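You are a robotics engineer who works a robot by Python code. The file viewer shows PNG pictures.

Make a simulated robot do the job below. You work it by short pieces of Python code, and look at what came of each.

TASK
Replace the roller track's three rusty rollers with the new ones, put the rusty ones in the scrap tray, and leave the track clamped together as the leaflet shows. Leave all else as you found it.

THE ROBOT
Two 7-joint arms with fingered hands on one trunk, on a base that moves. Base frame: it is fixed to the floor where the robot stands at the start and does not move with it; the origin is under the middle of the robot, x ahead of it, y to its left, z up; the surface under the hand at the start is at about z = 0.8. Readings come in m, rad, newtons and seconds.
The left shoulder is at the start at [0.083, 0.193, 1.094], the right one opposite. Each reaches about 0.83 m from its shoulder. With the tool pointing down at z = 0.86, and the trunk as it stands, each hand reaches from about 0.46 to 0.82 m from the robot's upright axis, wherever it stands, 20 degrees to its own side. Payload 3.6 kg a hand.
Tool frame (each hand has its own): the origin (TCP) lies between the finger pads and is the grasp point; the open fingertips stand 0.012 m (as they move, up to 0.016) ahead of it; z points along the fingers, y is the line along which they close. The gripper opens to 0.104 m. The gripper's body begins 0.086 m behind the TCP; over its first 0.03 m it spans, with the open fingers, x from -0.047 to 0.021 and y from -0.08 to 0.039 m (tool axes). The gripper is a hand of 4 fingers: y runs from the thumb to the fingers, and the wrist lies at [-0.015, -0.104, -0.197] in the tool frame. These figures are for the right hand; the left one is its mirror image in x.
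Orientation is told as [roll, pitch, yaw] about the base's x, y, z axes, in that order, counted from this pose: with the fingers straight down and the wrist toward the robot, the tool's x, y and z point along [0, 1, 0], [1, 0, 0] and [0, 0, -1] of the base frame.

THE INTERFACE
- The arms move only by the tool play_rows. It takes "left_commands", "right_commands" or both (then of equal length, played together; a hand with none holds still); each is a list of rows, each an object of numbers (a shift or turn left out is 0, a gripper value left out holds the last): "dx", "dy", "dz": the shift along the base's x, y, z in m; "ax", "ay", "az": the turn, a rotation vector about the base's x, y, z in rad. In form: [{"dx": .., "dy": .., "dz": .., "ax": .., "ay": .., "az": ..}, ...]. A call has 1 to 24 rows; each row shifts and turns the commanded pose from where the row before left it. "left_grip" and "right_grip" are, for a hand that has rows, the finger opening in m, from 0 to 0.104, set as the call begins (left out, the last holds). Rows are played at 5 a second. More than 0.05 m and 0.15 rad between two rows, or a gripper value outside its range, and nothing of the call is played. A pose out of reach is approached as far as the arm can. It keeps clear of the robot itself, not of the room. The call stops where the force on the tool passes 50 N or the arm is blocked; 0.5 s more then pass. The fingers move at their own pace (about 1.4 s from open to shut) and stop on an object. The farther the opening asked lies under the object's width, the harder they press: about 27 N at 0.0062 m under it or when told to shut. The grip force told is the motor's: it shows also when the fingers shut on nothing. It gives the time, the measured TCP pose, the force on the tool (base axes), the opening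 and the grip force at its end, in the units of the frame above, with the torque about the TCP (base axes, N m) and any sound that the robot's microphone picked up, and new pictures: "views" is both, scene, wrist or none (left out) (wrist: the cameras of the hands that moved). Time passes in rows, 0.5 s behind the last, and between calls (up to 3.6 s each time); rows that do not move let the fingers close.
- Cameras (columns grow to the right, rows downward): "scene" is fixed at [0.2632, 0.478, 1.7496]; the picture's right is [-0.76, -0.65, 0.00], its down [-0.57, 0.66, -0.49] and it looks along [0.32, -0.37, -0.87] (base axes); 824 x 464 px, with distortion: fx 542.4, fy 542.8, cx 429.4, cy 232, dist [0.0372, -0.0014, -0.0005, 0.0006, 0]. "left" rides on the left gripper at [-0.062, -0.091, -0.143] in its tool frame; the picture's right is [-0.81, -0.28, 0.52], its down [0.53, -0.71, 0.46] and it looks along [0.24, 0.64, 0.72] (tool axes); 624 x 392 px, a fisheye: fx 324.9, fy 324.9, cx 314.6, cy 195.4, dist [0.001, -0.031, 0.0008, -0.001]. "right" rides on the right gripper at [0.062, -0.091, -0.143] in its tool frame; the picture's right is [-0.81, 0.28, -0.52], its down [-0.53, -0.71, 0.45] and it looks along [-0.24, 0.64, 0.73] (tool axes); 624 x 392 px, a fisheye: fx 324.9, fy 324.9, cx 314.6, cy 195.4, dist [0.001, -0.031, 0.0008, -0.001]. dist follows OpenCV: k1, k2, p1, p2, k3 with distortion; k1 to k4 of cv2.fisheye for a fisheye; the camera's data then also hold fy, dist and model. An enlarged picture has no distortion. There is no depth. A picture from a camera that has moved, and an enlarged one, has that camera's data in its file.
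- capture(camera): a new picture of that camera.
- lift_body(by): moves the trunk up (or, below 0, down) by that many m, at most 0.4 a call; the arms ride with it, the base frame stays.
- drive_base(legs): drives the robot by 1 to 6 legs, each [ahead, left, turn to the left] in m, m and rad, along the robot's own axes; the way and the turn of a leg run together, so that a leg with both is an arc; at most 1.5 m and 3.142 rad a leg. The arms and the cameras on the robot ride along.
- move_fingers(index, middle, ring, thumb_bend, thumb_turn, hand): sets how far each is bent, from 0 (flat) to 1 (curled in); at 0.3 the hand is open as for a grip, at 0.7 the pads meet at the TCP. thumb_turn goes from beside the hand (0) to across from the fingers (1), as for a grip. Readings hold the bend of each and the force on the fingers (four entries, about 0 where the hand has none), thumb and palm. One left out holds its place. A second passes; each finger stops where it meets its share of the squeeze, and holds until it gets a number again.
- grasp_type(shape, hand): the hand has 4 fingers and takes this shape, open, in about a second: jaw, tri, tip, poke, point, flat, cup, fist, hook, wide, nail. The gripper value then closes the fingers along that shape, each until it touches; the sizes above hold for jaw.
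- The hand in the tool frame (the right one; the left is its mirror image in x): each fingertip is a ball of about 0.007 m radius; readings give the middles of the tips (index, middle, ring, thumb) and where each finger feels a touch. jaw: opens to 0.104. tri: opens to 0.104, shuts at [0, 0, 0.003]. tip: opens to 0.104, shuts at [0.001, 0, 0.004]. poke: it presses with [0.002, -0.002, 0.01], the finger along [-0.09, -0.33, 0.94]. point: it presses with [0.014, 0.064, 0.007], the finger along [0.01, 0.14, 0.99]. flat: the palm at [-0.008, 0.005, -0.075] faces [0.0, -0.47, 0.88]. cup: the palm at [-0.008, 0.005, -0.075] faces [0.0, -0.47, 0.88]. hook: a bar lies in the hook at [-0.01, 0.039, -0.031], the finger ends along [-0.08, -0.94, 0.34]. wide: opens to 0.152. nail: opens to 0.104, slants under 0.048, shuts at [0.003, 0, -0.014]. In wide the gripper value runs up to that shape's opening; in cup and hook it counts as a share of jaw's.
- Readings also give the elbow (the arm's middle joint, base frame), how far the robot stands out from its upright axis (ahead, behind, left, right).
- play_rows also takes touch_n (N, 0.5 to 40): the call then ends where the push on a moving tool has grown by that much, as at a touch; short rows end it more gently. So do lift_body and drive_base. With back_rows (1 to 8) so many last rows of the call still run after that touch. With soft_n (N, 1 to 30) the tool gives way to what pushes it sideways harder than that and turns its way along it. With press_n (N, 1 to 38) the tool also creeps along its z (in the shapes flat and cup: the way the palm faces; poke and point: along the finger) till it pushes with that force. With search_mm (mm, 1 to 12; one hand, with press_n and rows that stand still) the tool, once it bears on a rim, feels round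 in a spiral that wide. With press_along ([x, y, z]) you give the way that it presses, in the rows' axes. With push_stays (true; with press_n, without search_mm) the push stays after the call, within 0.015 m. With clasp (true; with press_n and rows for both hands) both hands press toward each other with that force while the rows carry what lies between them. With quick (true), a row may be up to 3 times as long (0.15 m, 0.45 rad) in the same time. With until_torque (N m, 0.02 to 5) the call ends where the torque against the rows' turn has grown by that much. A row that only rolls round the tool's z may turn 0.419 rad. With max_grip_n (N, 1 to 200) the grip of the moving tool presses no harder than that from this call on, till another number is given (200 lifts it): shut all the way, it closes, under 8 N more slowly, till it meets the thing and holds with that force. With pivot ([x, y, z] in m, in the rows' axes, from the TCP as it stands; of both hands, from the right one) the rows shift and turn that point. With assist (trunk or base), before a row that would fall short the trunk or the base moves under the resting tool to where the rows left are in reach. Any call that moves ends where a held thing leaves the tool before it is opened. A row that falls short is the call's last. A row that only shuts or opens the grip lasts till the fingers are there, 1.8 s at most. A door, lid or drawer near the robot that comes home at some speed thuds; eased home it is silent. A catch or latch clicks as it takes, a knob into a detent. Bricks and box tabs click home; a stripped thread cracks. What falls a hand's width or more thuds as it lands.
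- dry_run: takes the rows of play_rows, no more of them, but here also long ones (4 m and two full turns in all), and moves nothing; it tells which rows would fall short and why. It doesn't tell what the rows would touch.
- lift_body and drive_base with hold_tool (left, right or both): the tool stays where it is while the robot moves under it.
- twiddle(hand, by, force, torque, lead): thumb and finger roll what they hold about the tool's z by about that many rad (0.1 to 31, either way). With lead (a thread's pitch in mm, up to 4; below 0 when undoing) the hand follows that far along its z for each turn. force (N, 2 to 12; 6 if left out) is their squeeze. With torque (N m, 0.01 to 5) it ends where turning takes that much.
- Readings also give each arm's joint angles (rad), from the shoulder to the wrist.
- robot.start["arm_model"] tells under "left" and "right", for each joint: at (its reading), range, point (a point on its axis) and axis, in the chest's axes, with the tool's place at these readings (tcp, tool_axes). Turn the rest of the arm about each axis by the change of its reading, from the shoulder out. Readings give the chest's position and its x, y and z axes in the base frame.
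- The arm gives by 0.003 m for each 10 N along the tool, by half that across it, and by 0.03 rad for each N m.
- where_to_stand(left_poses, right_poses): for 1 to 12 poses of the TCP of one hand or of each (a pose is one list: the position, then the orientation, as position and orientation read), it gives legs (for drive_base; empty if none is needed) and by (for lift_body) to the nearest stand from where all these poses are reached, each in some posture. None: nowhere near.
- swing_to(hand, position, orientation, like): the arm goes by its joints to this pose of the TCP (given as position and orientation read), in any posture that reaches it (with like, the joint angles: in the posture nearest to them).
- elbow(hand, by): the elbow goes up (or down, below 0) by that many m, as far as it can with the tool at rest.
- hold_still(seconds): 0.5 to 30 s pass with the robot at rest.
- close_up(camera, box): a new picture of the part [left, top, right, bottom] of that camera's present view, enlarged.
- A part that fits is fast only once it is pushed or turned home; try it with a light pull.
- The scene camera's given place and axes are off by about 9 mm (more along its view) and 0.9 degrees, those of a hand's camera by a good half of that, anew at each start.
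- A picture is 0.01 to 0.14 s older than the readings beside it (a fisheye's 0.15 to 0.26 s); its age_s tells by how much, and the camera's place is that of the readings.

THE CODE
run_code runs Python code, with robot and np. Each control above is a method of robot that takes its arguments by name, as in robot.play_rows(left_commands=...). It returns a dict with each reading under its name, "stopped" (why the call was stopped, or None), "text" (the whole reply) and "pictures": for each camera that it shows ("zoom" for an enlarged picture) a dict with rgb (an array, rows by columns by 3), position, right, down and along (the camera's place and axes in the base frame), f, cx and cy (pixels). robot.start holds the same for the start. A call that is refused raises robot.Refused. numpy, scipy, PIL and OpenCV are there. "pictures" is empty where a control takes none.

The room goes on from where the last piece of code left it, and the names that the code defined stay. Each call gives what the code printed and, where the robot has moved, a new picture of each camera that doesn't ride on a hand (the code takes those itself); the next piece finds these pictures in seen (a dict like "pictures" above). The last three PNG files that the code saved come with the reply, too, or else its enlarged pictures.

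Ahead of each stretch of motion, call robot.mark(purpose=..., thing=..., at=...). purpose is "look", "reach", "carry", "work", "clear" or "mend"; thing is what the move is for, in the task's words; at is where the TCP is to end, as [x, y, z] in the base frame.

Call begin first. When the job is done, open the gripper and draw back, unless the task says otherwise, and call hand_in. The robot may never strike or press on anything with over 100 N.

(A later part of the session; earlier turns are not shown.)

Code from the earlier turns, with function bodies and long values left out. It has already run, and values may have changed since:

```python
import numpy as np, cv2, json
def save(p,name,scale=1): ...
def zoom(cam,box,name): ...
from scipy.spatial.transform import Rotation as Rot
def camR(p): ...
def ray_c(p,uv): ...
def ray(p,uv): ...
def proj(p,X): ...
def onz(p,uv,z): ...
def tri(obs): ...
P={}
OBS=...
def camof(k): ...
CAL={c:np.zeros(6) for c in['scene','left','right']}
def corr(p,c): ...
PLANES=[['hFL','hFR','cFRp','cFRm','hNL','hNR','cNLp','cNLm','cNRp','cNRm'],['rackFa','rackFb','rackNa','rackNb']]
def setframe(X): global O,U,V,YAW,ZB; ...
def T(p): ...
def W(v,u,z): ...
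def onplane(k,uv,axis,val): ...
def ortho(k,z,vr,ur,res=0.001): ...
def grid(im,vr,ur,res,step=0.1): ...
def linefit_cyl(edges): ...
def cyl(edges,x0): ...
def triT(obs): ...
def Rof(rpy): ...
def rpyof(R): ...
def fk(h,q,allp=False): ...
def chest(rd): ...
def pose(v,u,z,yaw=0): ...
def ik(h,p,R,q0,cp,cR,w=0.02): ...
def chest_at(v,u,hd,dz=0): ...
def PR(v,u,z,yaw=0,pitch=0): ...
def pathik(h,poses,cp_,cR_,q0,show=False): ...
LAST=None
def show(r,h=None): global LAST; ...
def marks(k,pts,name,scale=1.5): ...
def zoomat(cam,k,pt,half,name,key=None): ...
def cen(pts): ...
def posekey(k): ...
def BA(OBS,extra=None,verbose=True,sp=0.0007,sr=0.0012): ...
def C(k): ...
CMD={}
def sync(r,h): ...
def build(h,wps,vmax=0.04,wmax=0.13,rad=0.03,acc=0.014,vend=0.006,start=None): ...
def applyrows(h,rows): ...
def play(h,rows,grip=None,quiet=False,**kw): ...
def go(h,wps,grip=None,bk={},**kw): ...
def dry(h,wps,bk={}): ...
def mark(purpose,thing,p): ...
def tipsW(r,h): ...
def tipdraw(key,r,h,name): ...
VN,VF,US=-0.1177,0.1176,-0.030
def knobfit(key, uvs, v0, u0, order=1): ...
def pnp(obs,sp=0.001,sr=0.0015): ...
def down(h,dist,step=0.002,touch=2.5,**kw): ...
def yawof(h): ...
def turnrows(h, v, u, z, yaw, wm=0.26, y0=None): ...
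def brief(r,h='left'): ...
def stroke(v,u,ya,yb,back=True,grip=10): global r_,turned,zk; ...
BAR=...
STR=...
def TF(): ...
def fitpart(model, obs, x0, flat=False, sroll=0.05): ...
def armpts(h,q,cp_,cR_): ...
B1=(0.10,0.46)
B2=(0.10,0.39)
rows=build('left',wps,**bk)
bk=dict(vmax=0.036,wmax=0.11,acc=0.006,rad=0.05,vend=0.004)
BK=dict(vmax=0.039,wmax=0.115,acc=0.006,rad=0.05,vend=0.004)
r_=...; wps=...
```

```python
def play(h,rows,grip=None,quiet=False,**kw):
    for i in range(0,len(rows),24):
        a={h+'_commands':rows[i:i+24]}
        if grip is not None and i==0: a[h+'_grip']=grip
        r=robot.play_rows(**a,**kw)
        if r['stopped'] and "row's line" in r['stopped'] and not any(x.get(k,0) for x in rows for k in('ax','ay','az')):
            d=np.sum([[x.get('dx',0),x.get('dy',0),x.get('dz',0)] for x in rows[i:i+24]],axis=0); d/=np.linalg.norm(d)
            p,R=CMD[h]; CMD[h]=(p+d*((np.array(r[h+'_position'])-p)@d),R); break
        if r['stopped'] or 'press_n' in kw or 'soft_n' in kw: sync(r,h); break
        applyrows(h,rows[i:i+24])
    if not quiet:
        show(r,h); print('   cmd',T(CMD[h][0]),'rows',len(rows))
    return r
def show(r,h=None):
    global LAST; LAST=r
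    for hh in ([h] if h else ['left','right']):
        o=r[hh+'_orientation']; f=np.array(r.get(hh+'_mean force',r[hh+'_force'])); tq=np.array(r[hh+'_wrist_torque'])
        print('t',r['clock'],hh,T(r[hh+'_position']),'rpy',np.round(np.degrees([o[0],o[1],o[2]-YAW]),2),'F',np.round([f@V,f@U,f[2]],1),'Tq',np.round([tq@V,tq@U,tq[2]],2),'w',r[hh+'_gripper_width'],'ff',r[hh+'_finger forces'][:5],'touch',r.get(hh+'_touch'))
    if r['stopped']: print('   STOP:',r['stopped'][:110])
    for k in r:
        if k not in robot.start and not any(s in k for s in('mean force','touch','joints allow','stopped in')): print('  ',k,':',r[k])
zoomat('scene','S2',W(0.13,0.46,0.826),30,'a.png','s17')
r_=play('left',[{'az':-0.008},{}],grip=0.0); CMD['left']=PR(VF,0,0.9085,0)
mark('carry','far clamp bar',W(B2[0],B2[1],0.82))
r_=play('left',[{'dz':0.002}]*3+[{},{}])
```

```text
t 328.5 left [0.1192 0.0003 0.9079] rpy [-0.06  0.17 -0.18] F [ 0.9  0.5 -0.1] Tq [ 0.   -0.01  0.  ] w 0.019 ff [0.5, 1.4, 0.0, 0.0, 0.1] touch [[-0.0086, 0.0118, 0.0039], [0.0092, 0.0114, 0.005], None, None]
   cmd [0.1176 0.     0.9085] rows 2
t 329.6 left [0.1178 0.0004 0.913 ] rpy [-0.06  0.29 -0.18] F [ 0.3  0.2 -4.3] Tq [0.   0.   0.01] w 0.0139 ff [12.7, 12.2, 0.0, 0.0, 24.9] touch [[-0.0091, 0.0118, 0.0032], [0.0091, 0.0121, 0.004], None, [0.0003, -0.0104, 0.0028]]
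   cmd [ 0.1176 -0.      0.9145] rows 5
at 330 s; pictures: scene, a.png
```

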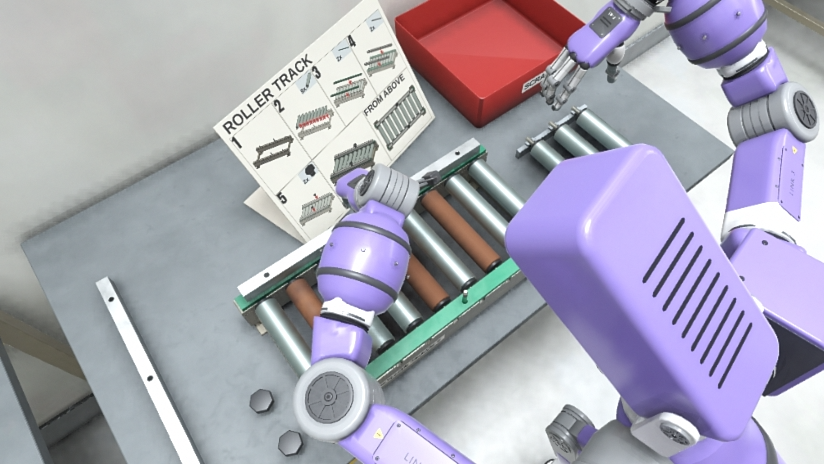

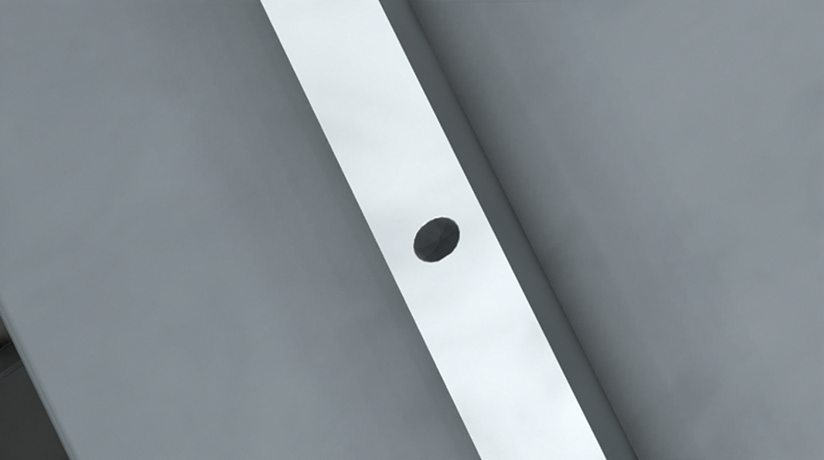

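```python
ZT=0.8025
xB1=fitpart(BAR,[('s15',(489,285),'hR'),('s15',(371,158),'Rp'),('s15',(459,110),'Rm'),('s17',(436.5,239.5),'hS')],[0.1,0.46,ZT+0.0239,0,0,np.pi/2],flat=0.001)
r_=play('left',[{'dz':0.004}]*10,touch_n=4,views='wrist')
P['L17']=r_['pictures']['left']; p=T(r_['left_position'])
zoomat('left','L17',W(VF,-0.225,p[2]+0.008),40,'a.png','l34')
zoomat('scene','S2',W(VF,0.225,p[2]),32,'b.png','s18');
```

```text
pose vuz [0.0957 0.4575 0.8259] tilt,roll,yaw deg [ 0.  -0.  88.2] res mm [0.07 0.06 0.25 0.21]
    hL [-0.1137  0.464   0.8259]
    hS [0.1257 0.4565 0.8259]
    hR [0.3051 0.4509 0.8258]
t 332.0 left [0.119  0.0003 0.955 ] rpy [-0.06  0.17 -0.18] F [ 0.4  0.2 -4. ] Tq [0.03 0.03 0.01] w 0.014 ff [12.7, 12.3, 0.0, 0.0, 25.0] touch [[-0.009, 0.011, 0.0039], [0.0092, 0.0123, 0.0046], None, [0.0007, -0.0093, 0.0027]]
   cmd [ 0.1176 -0.      0.9545] rows 10
at 332 s; pictures: scene, a.png, b.png
```

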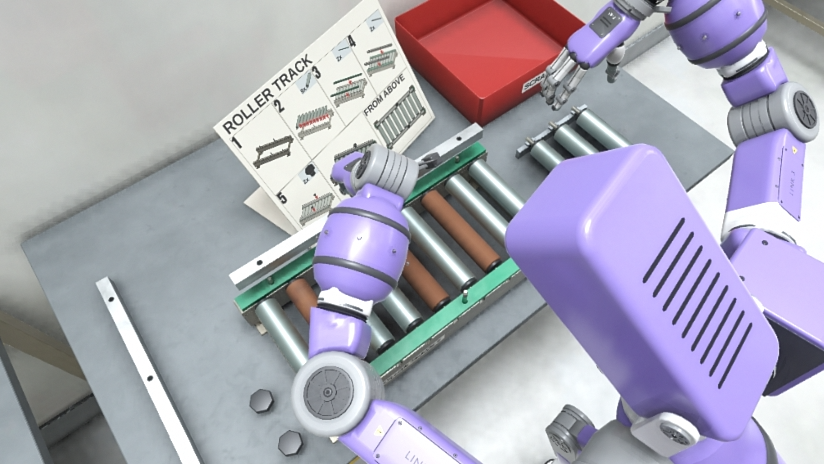

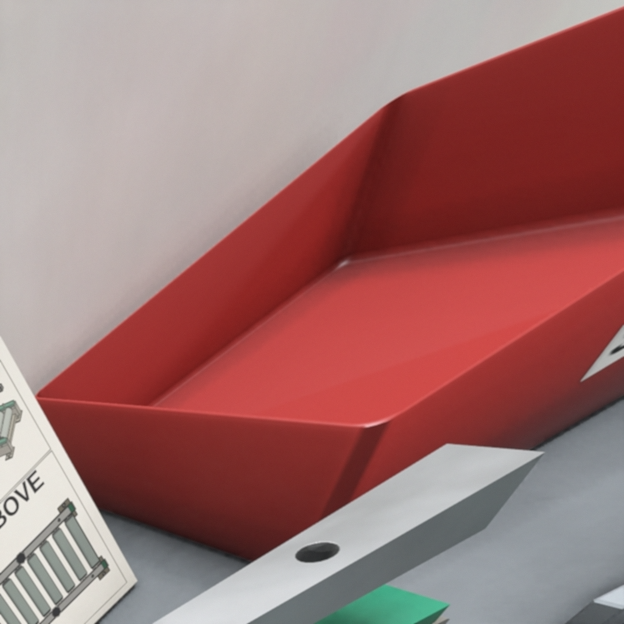

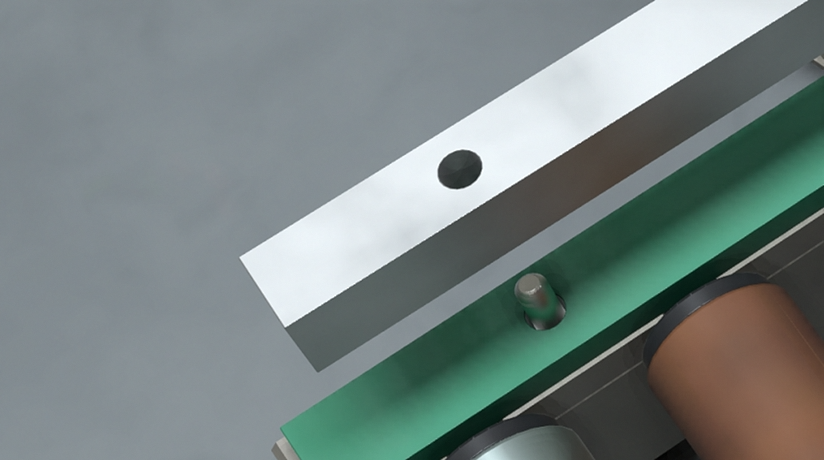

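```python
x=fitpart(BAR,[('l34',(317,552),'hR'),('l34',(447,444),'Rp'),('l34',(544,452),'Rm'),('s18',(460,169),'hL'),('s18',(239,258),'Lp'),('s18',(285,328),'Lm'),('s18',(318,373),'Lmb')],[VF,0,0.961,0,0,0])
print('pin top',onplane('s18',(530,285),'v',VF),'strip hole',onplane('s18',(545,310),'z',0.8926))
dy=np.degrees(x[5])
wps=[PR(VF,0,0.985,0),PR(0.05,0.22,0.985,15),PR(0.04,0.36,0.975,50),PR(B2[0],B2[1],0.915,88.5-dy),PR(B2[0],B2[1],0.830,88.5-dy)]
BK=dict(vmax=0.039,wmax=0.118,acc=0.006,rad=0.05,vend=0.004); print(len(build('left',wps,**BK)))
assert len(build('left',wps,**BK))<=24 and abs(dy)<4 and abs(np.degrees(x[3]))<2
r_=go('left',wps,bk=BK)
r_=down('left',0.018,0.002,5.0,views='wrist')
P['L18']=r_['pictures']['left']; marks('L18',[],'a.png')
```

```text
pose vuz [ 0.1193 -0.0002  0.9624] tilt,roll,yaw deg [ 0.18  0.8  -0.31] res mm [0.21 0.11 0.07 0.17 0.02 0.04 0.11]
    hL [0.1204 0.2093 0.963 ]
    hS [ 0.1191 -0.0302  0.9623]
    hR [ 0.1181 -0.2097  0.9617]
pin top [0.1176 0.2094 0.9061] strip hole [0.1172 0.2095 0.8926]
25
Traceback (most recent call last):
  File "code57", line 7, in <module>
    assert len(build('left',wps,**BK))<=24 and abs(dy)<4 and abs(np.degrees(x[3]))<2
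           ^^^^^^^^^^^^^^^^^^^^^^^^^^^^^^^^^^^^^^^^^^^^^^^^^^^^^^^^^^^^^^^^^^^^^^^^^
AssertionError
at 332 s; pictures: none, as the robot has not moved
```

```python
def fit24(h,wps,bk):
    bk=dict(bk)
    while len(build(h,wps,**bk))>24:
        bk['vmax']*=1.02; bk['wmax']*=1.02; bk['acc']*=1.02
        assert bk['vmax']<0.0495 and bk['wmax']<0.149
    return bk
r_=go('left',wps,bk=fit24('left',wps,BK))
r_=down('left',0.018,0.002,5.0,views='wrist')
P['L18']=r_['pictures']['left']; marks('L18',[],'a.png')
```

```text
t 337.3 left [0.1002 0.3923 0.8304] rpy [-0.06  0.63 88.8 ] F [-0.4  0.5 -3.6] Tq [-0.01  0.01  0.03] w 0.0143 ff [13.5, 11.8, 0.0, 0.0, 25.4] touch [[-0.007, 0.0116, 0.0046], [0.0086, 0.0116, 0.0036], None, [0.0002, -0.0106, 0.0037]]
   cmd [0.1  0.39 0.83] rows 24
t 339.8 left [0.101  0.3918 0.817 ] rpy [-0.06  0.52 88.8 ] F [ 0.1  0.7 -1.7] Tq [ 0.01 -0.03  0.02] w 0.0142 ff [13.4, 12.2, 0.1, 0.0, 25.6] touch [[-0.0078, 0.0109, 0.0035], [0.0091, 0.0112, 0.0035], None, [0.0001, -0.0114, 0.0032]]
   STOP: stopped in row 9 (left hand): the force on the tool changed by as much as was asked; the commanded pose now li
   cmd [0.1   0.39  0.817] rows 9
at 340 s; pictures: scene, a.png
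```

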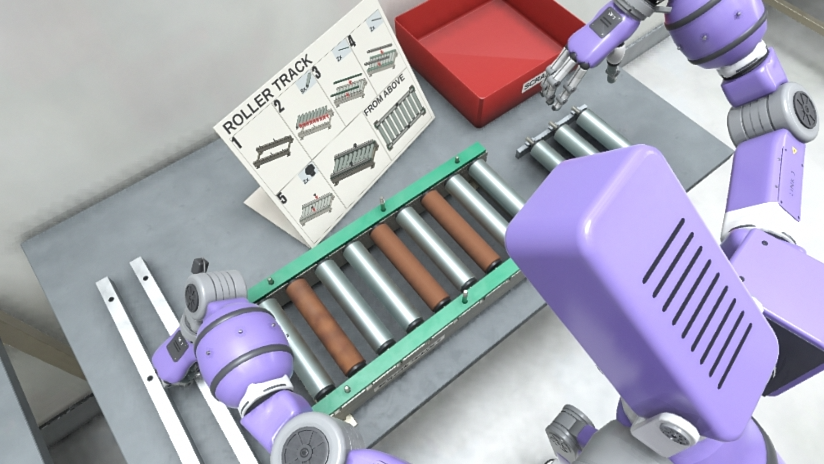

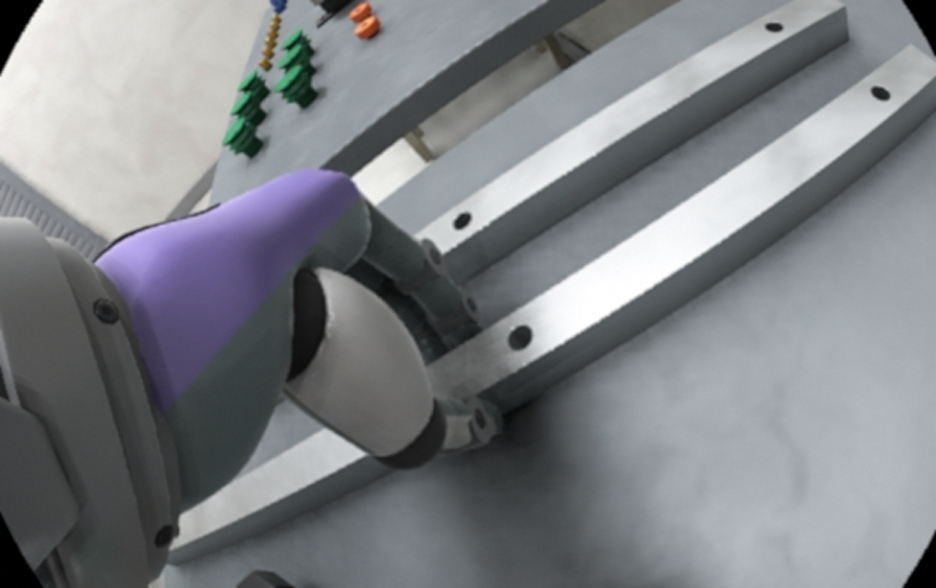

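```python
pB2=T(CMD['left'][0]); yB2=yawof('left')
mark('clear','far clamp bar',W(pB2[0],pB2[1],0.9))
r_=play('left',[{}],grip=0.034,quiet=True)
P['L19']=robot.capture(camera='left')['pictures']['left']
zoomat('left','L19',W(0.31,0.42,0.826),60,'a.png','l35')
zoomat('left','L19',W(0.128,0.425,0.826),62,'b.png','l36')
UG=0.030
mark('reach','near green strip',W(VN,UG,0.8935))
wps=[PR(pB2[0],pB2[1],0.93,yB2),PR(0.02,0.27,0.975,50),PR(VN,UG,0.975,0),PR(VN,UG,0.910,0)]
r_=go('left',wps,bk=dict(vmax=0.045,wmax=0.145,acc=0.012,rad=0.045,vend=0.004),views='wrist')
P['L20']=r_['pictures']['left']; P['S3']=robot.capture(camera='scene')['pictures']['scene']
zoomat('left','L20',W(VN,UG-0.01,0.895),70,'c.png','l37');
```

```text
t 345.2 left [-0.1177  0.0306  0.9099] rpy [ 0.    0.23 -0.41] F [ 0.1 -0.3  0.9] Tq [-0.01 -0.    0.  ] w 0.0339 ff [0.0, 0.0, 0.1, 0.0, 0.0] touch None
   cmd [-0.1177  0.03    0.91  ] rows 18
at 345 s; pictures: scene, a.png, b.png, c.png
```

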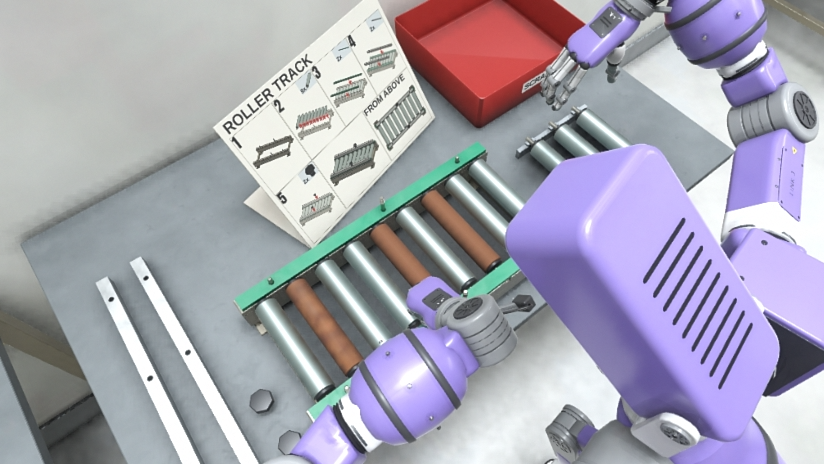

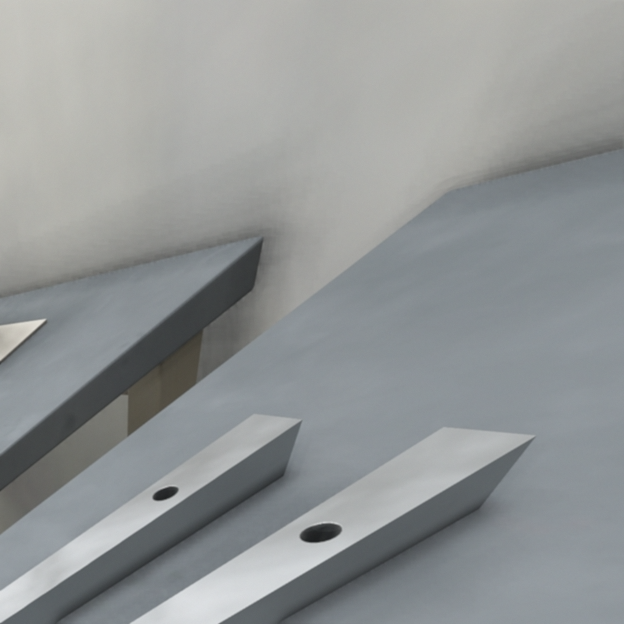

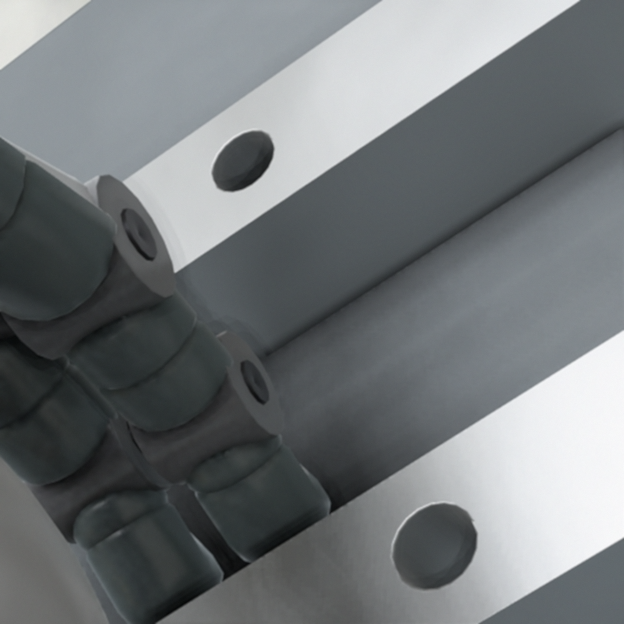

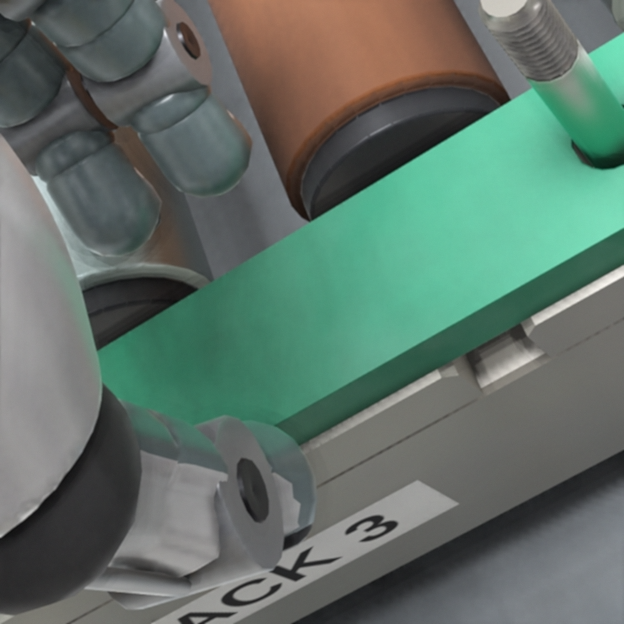

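```python
zoomat('scene','S3',W(0.32,0.425,0.826),38,'a.png','s19')
zoomat('scene','S3',W(0.128,0.425,0.826),34,'b.png','s20')
zoomat('right',None,W(VN,UG,0.9),26,'c.png','r22'); tipdraw('r22',r_,'left','c.png')
```

```text
438 398 | 456 360 | 442 -13 | 228 237 |
at 345 s; pictures: a.png, b.png, c.png
```

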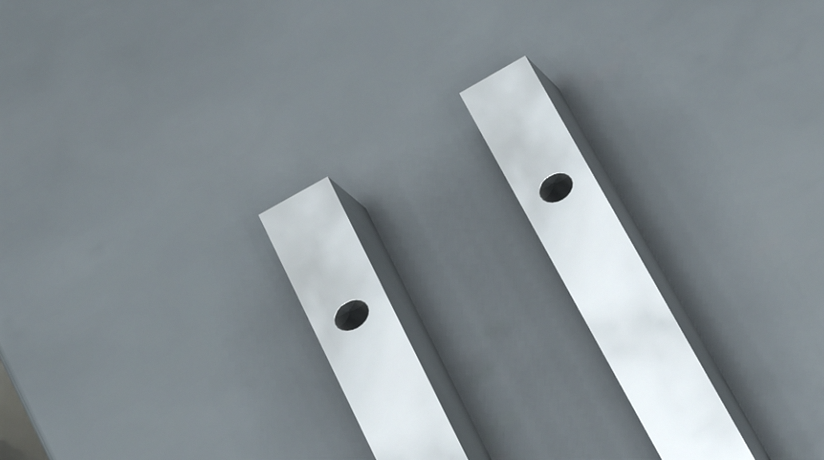

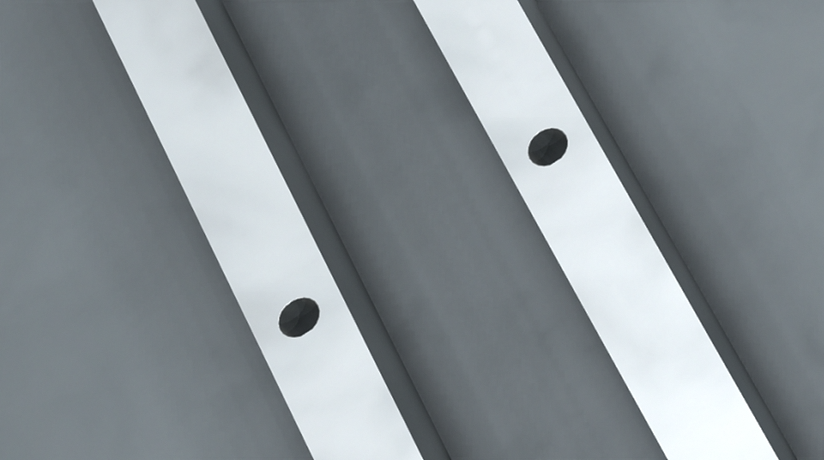

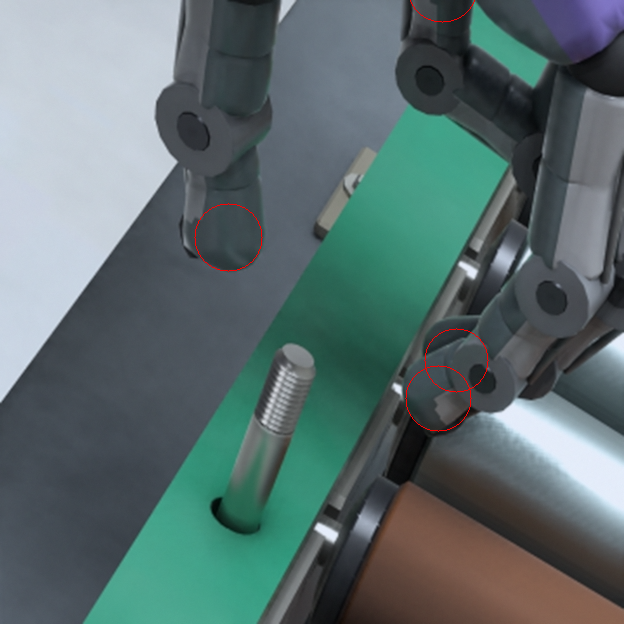

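```python
OBS['b1R']=[('s19',(351.5,315)),('l35',(165.5,493.5))]; OBS['b2R']=[('s19',(556,187)),('l35',(320.5,532.5))]
OBS['b1S']=[('s20',(299,317)),('l36',(242.5,160))]; OBS['b2S']=[('s20',(547.5,146.5)),('l36',(434.5,545.5))]
OBS['b1Rm']=[('s19',(328,177)),('l35',(302,419))]; OBS['b2Rm']=[('s19',(525,56)),('l35',(536,436))]
PLANES.append(['b1R','b2R','b1S','b2S','b1Rm','b2Rm'])
X=BA(OBS,verbose=False); print(O,YAW,ZB,CAL); print({k:T(X[k]) for k in['hFL','hFR','hNL','hNR','kF','kN','gFRm','b1R','b1S','b2R','b2S']})
print([tri([(C(a),uv) for a,uv in OBS[n]])[1] for n in PLANES[-1]])
r_=down('left',0.0165,0.002,4.0)
if not r_['stopped']:
    r_=play('left',[{}],grip=0.0,max_grip_n=20)
zoomat('right',None,W(VN,UG,0.895),26,'b.png','r22'); tipdraw('r22',r_,'left','b.png')
zoomat('left',None,W(VN,UG-0.01,0.89),70,'a.png','l37');
```

```text
[0.5704 0.1877 0.    ] -0.18903752722286501 0.9163587155017237 {'scene': array([-0.004 ,  0.0071, -0.0095,  0.0022, -0.0022,  0.0008]), 'left': array([ 0.0002,  0.0001, -0.0048,  0.0017,  0.0007, -0.0059]), 'right': array([-0.0007, -0.0019,  0.0058,  0.0021, -0.0006,  0.0049])}
{'hFL': array([0.1178, 0.2096, 0.9163]), 'hFR': array([ 0.1178, -0.2095,  0.9164]), 'hNL': array([-0.1178,  0.2097,  0.9164]), 'hNR': array([-0.1178, -0.2097,  0.9164]), 'kF': array([ 0.1175, -0.0301,  0.9476]), 'kN': array([-0.118 , -0.03  ,  0.9473]), 'gFRm': array([ 0.1051, -0.2744,  0.8917]), 'b1R': array([0.3061, 0.4515, 0.8248]), 'b1S': array([0.1267, 0.4572, 0.8249]), 'b2R': array([0.3077, 0.3852, 0.8249]), 'b2S': array([0.1282, 0.388 , 0.8248])}
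[[0.0, 0.0], [0.0001, 0.0001], [0.0, 0.0], [0.0, 0.0], [0.0, 0.0], [0.0001, 0.0001]]
t 347.4 left [-0.1159  0.0304  0.8938] rpy [ 0.    0.11 -0.34] F [-0.3 -0.3  2.5] Tq [-0.   -0.08  0.  ] w 0.0338 ff [3.1, 3.2, 0.0, 0.0, 0.0] touch [[-0.0123, 0.025, 0.0119], [0.0128, 0.0235, 0.0124], None, None]
   cmd [-0.1181  0.0295  0.8935] rows 9
t 348.5 left [-0.1175  0.031   0.8928] rpy [ 0.    0.23 -0.34] F [1.3 0.8 1.9] Tq [ 0.03 -0.03 -0.03] w 0.0223 ff [7.8, 8.6, 0.0, 0.0, 14.7] touch [[-0.009, 0.0136, 0.0045], [0.0064, 0.0136, 0.0056], None, [0.0001, -0.0134, 0.003]]
   cmd [-0.1181  0.0295  0.8935] rows 1
394 429 | 415 390 | 427 29 | 248 308 |
at 349 s; pictures: scene, b.png, a.png
```

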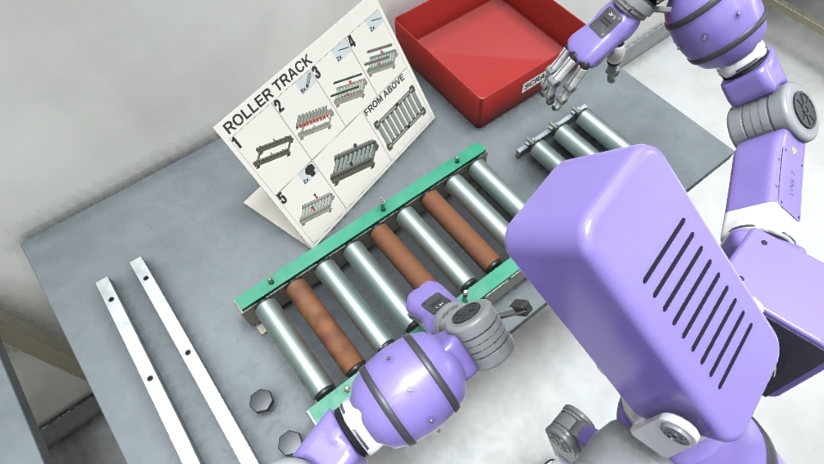

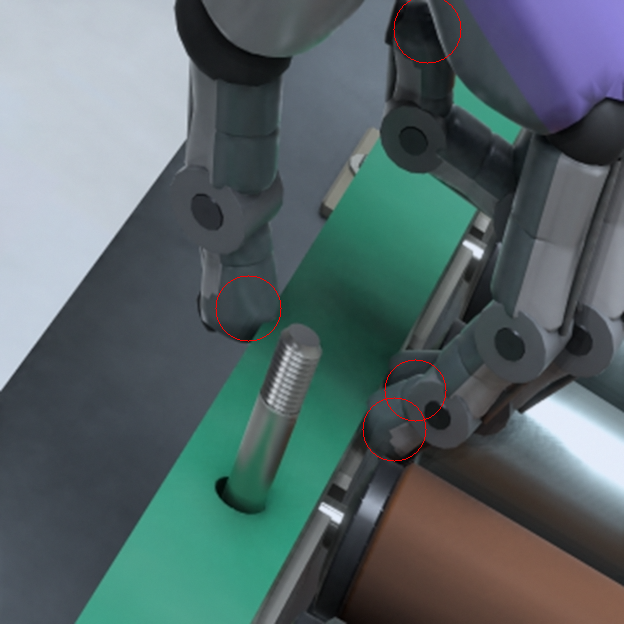

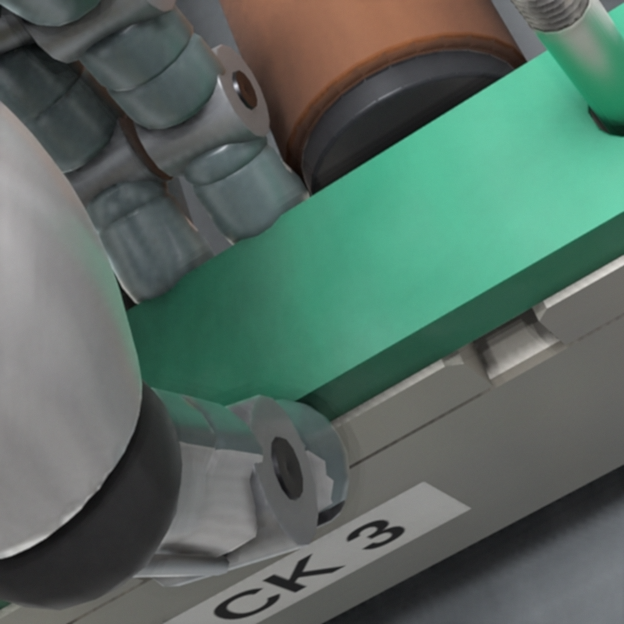

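```python
mark('carry','near green strip',W(0.067,0.459,0.836))
r_=play('left',[{'dz':0.002}]*3+[{'dz':0.003}]*3+[{},{}])
if not r_['stopped']: r_=play('left',[{'dz':0.004}]*11,touch_n=3,views='wrist')
P['L21']=robot.capture(camera='left')['pictures']['left']; p=T(r_['left_position'])
marks('L21',[],'a.png')
P['R5']=robot.capture(camera='right')['pictures']['right']
zoomat('right','R5',W(VN,-0.22,p[2]-0.02),55,'b.png','r23');
```

```text
t 350.5 left [-0.1177  0.0303  0.9085] rpy [ 0.    0.23 -0.34] F [ 0.2  0.2 -1.2] Tq [ 0.02  0.01 -0.01] w 0.0204 ff [9.2, 9.8, 0.0, 0.0, 18.9] touch [[-0.0072, 0.0133, 0.0041], [0.0093, 0.0126, 0.0047], None, [-0.0003, -0.0136, 0.0028]]
   cmd [-0.1181  0.0295  0.9085] rows 8
t 352.3 left [-0.1189  0.0302  0.9252] rpy [ 0.11  0.29 -0.34] F [-0.2 -1.2 -1.5] Tq [ 0.07 -0.03 -0.04] w 0.0203 ff [8.5, 10.2, 0.0, 0.0, 18.9] touch [[-0.0077, 0.0128, 0.0034], [0.0088, 0.013, 0.0031], None, [0.0003, -0.0131, 0.0031]]
   STOP: stopped in row 6 (left hand): the force on the tool changed by as much as was asked; the commanded pose now li
   cmd [-0.1181  0.0295  0.9252] rows 11
at 352 s; pictures: scene, a.png, b.png
```

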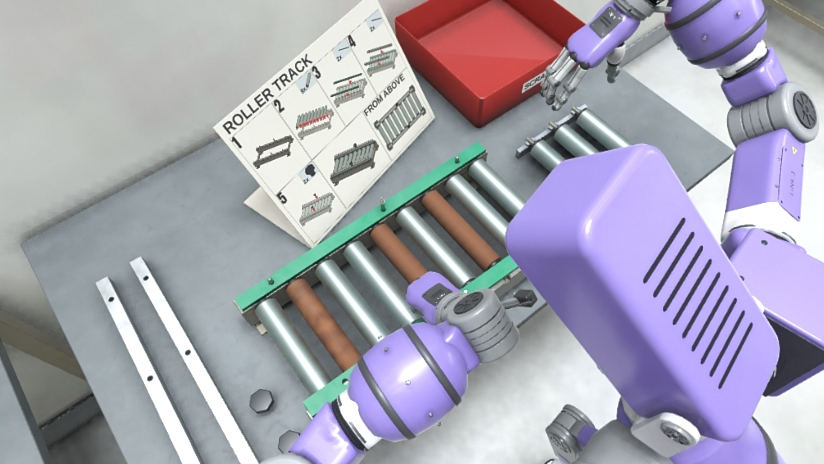

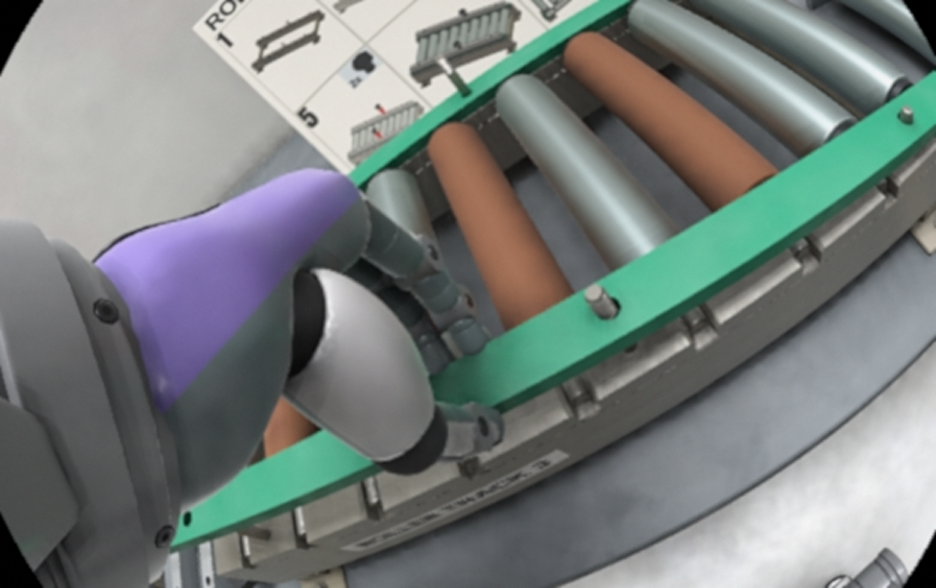

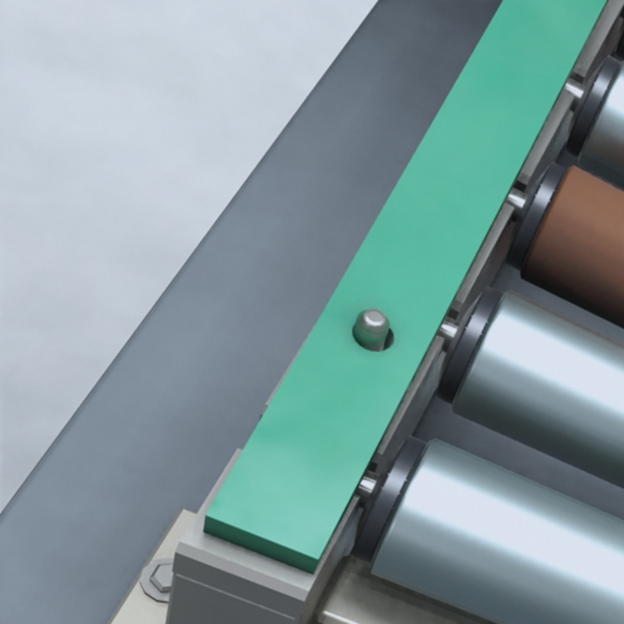

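```python
x=fitpart(STR,[('r23',(373.5,337),'hR'),('r23',(205,515),'Rm'),('r23',(318,561),'Rp'),('L21',(187/1.5,519/1.5),'hL'),('L21',(607/1.5,308/1.5),'hS')],[VN,0,0.92,0.1,0,0])
zoomat('left','L21',W(VN,-0.02,0.92),60,'a.png','l38');
```

```text
pose vuz [-0.118  -0.0009  0.9201] tilt,roll,yaw deg [6.27 1.77 0.7 ] res mm [0.15 0.25 0.26 0.29 0.63]
    hL [-0.1198  0.2073  0.943 ]
    hS [-0.1177 -0.0308  0.9169]
    hR [-0.1161 -0.2092  0.8973]
at 352 s; pictures: a.png
```

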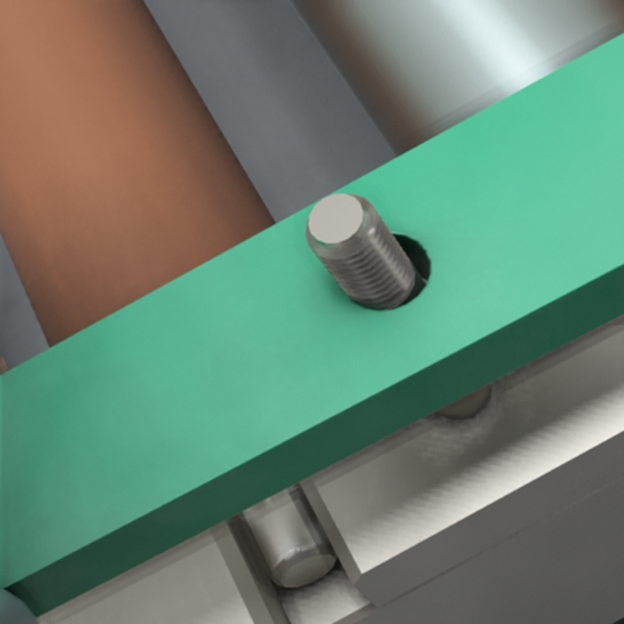

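```python
def about(h,pivot,rv_track,shift=(0,0,0)):
    p,R=CMD[h]; Rr=Rot.from_rotvec(TF()@np.radians(rv_track)).as_matrix(); pv=W(*pivot)
    return (pv+Rr@(p-pv)+TF()@np.array(shift,float),Rr@R)
mark('mend','near green strip',W(VN,UG,0.928))
r_=go('left',[about('left',(VN,-0.03,0.912),(-6,0,-0.3),(0,0.0005,0.008))],bk=dict(vmax=0.004,wmax=0.02,acc=0.002,vend=0.002),touch_n=5,views='wrist')
P['L22']=r_['pictures']['left']; p=T(r_['left_position'])
marks('L22',[],'a.png')
zoomat('right','R5',W(VN,-0.22,0.915),55,'b.png','r23');
```

```text
t 353.9 left [-0.1176  0.0305  0.9266] rpy [-5.9   0.17 -0.57] F [ 1.1 -3.  -2.2] Tq [0.11 0.01 0.05] w 0.0204 ff [8.0, 11.1, 0.0, 0.0, 18.8] touch [[-0.0073, 0.0135, 0.0046], [0.0073, 0.0125, 0.0039], None, [-0.0007, -0.013, 0.0019]]
   cmd [-0.1178  0.031   0.9269] rows 7
at 354 s; pictures: scene, a.png, b.png
```

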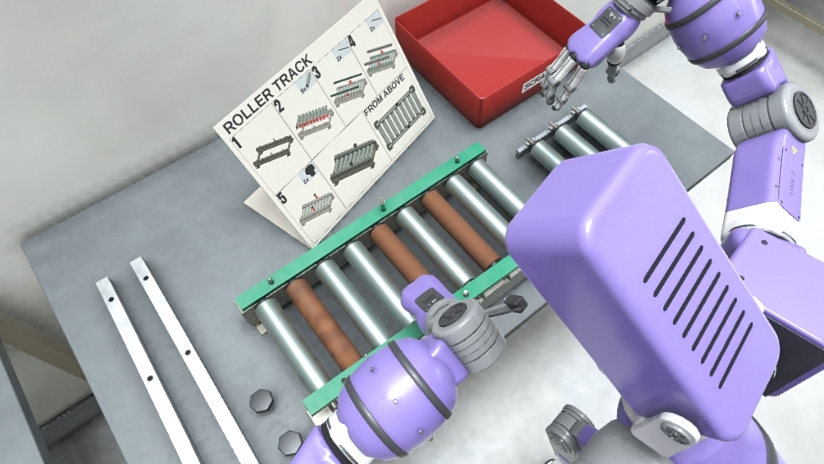

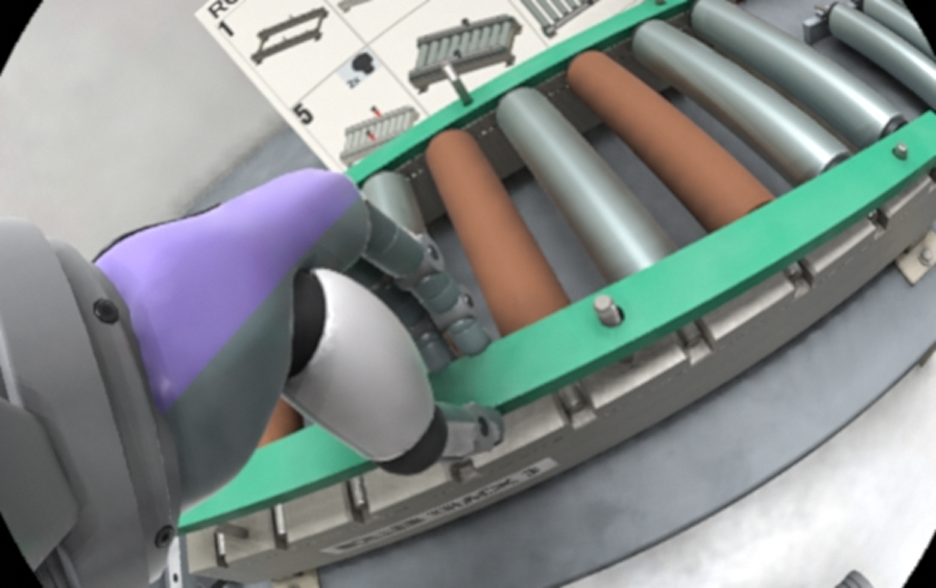

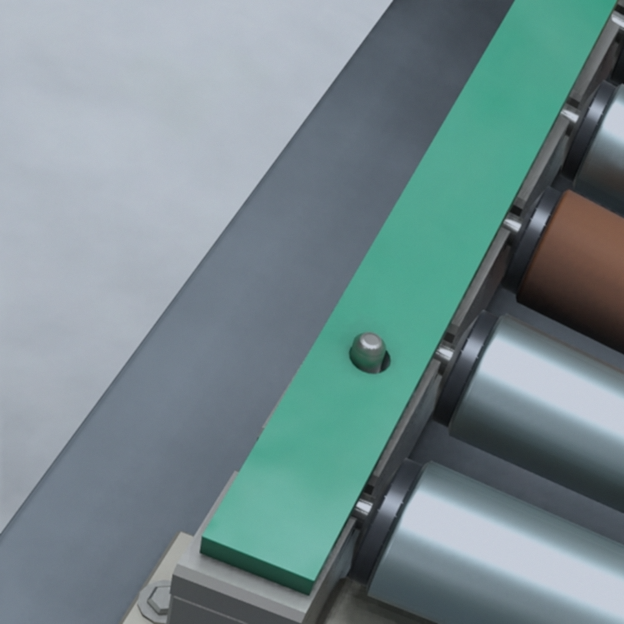

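```python
def shift(h,dv=0,du=0,dz=0):
    d=dv*V+du*U+np.array([0,0,dz]); return dict(dx=float(d[0]),dy=float(d[1]),dz=float(d[2]))
r_=play('left',[shift('left',du=-0.001)]*2+[{},{},{}],views='wrist')
P['L23']=r_['pictures']['left']
marks('L23',[],'a.png')
P['R5']=robot.capture(camera='right')['pictures']['right']
zoomat('right','R5',W(VN,-0.22,0.915),55,'b.png','r23');
```

```text
t 355.0 left [-0.1174  0.0303  0.9265] rpy [-5.9   0.17 -0.51] F [-0.2 -1.6 -2.2] Tq [ 0.12 -0.01  0.03] w 0.0204 ff [8.0, 10.8, 0.0, 0.0, 18.8] touch [[-0.0081, 0.0134, 0.003], [0.0095, 0.0133, 0.0042], None, [-0.0006, -0.0129, 0.0036]]
   cmd [-0.1178  0.029   0.9269] rows 5
at 355 s; pictures: scene, a.png, b.png
```

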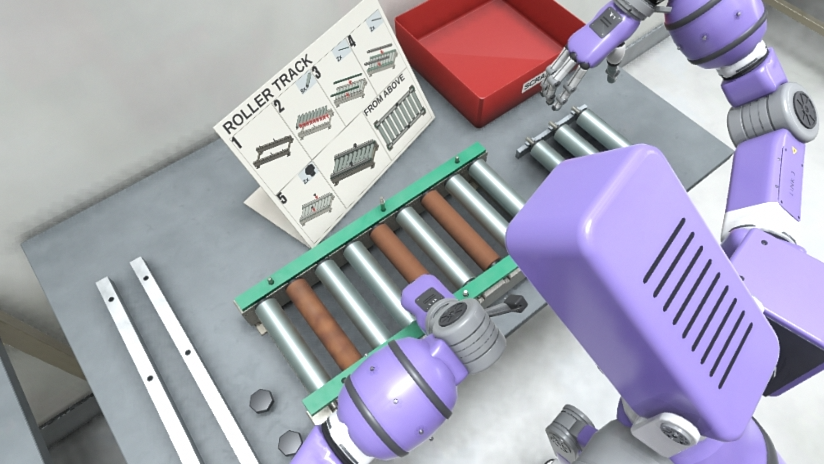

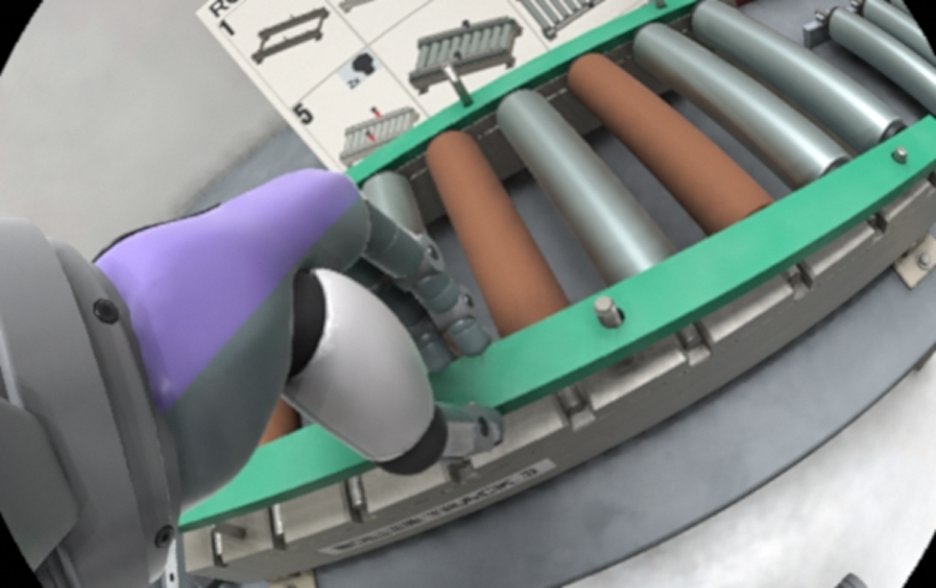

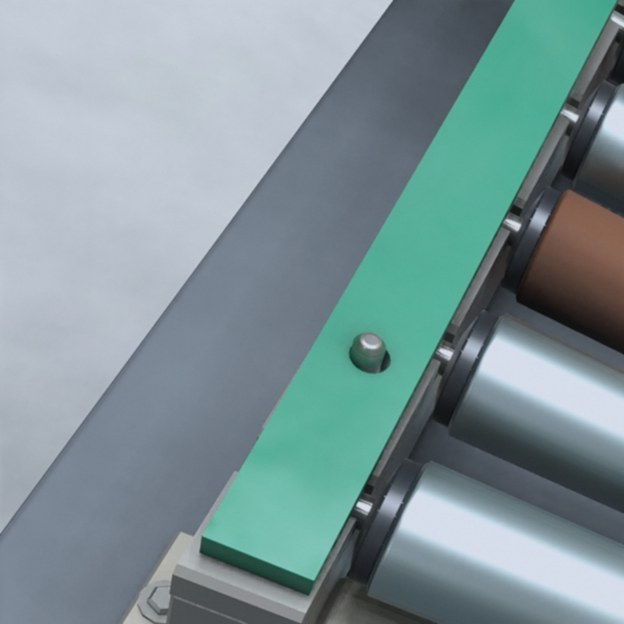

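```python
r_=play('left',[shift('left',dz=-0.002)]*5+[{},{},{}],views='wrist')
P['L23']=r_['pictures']['left']
marks('L23',[],'a.png')
P['R5']=robot.capture(camera='right')['pictures']['right']
zoomat('right','R5',W(VN,-0.22,0.915),55,'b.png','r23');
```

```text
t 356.7 left [-0.1175  0.0291  0.9176] rpy [-6.07  0.11 -0.34] F [1.3 1.9 2.1] Tq [ 0.01 -0.01  0.07] w 0.02 ff [8.8, 10.6, 0.0, 0.0, 18.2] touch [[-0.0079, 0.0131, 0.0036], [0.0094, 0.0128, 0.0041], None, [0.0009, -0.0131, 0.0026]]
   cmd [-0.1178  0.029   0.9169] rows 8
at 357 s; pictures: scene, a.png, b.png
```

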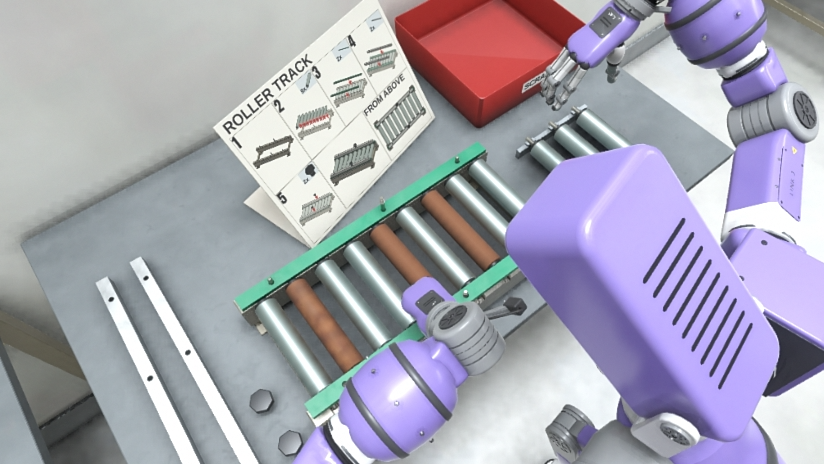

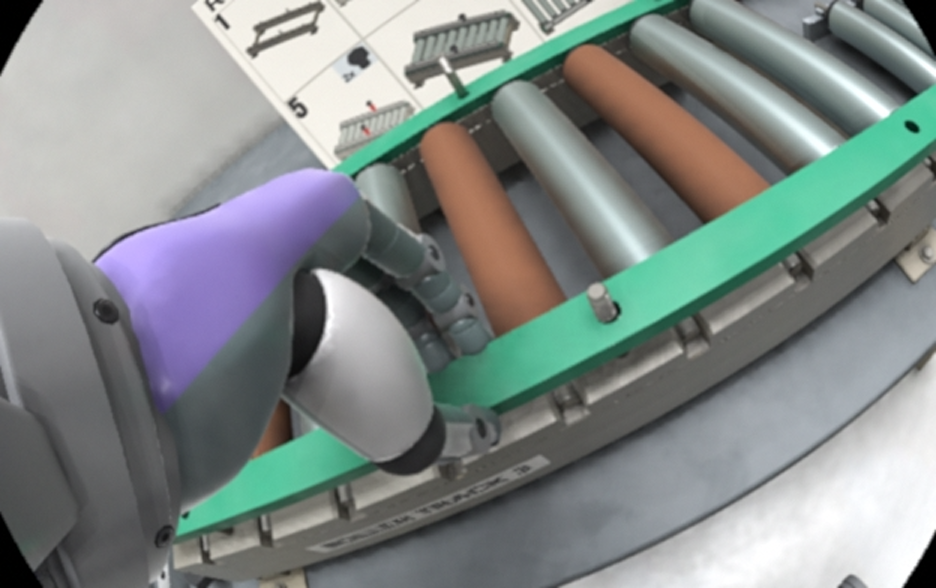

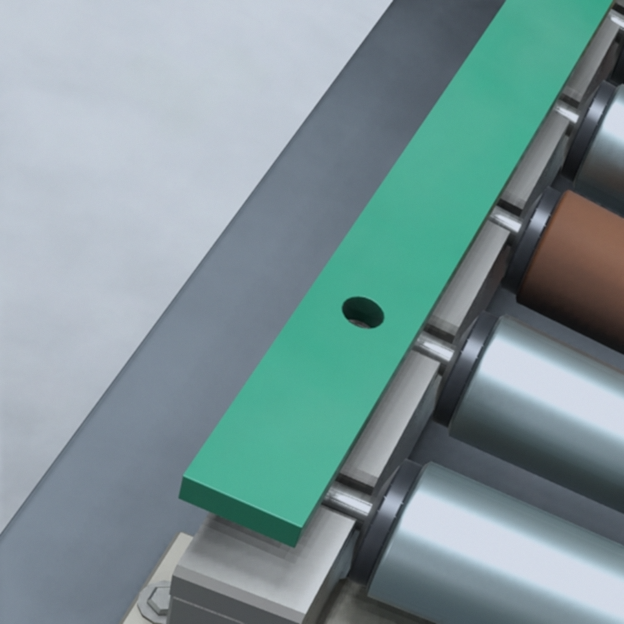

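```python
x=fitpart(STR,[('r23',(363,312.5),'hR'),('r23',(183,476),'Rm'),('r23',(302,527),'Rp'),('L23',(186/1.5,515/1.5),'hL'),('L23',(607/1.5,311/1.5),'hS'),('L23',(911/1.5,127/1.5),'hR')],[VN,0,0.92,0.0,0,0])
mark('carry','near green strip',W(0.067,0.459,0.836))
r_=play('left',[shift('left',dv=0.0003,du=0.0005,dz=0.0015)]*2+[shift('left',dz=0.003)]*10,touch_n=6,views='wrist')
P['L24']=r_['pictures']['left']
marks('L24',[],'a.png')
P['R5']=robot.capture(camera='right')['pictures']['right']
zoomat('right','R5',W(VN,-0.22,0.945),55,'b.png','r23');
```

```text
pose vuz [-0.1184 -0.0005  0.9157] tilt,roll,yaw deg [ 0.08  0.8  -0.61] res mm [0.17 0.39 0.5  0.64 1.37 0.26]
    hL [-0.1162  0.209   0.9159]
    hS [-0.1187 -0.0305  0.9156]
    hR [-0.1206 -0.21    0.9154]
t 359.6 left [-0.117   0.0313  0.95  ] rpy [-6.02  0.17 -0.57] F [-0.5  0.3 -1.2] Tq [ 0.02  0.01 -0.01] w 0.02 ff [8.6, 10.3, 0.1, 0.1, 19.0] touch [[-0.0075, 0.0126, 0.0038], [0.0082, 0.0124, 0.0044], None, [0.0009, -0.0129, 0.0034]]
   cmd [-0.1172  0.03    0.9499] rows 12
at 360 s; pictures: scene, a.png, b.png
```

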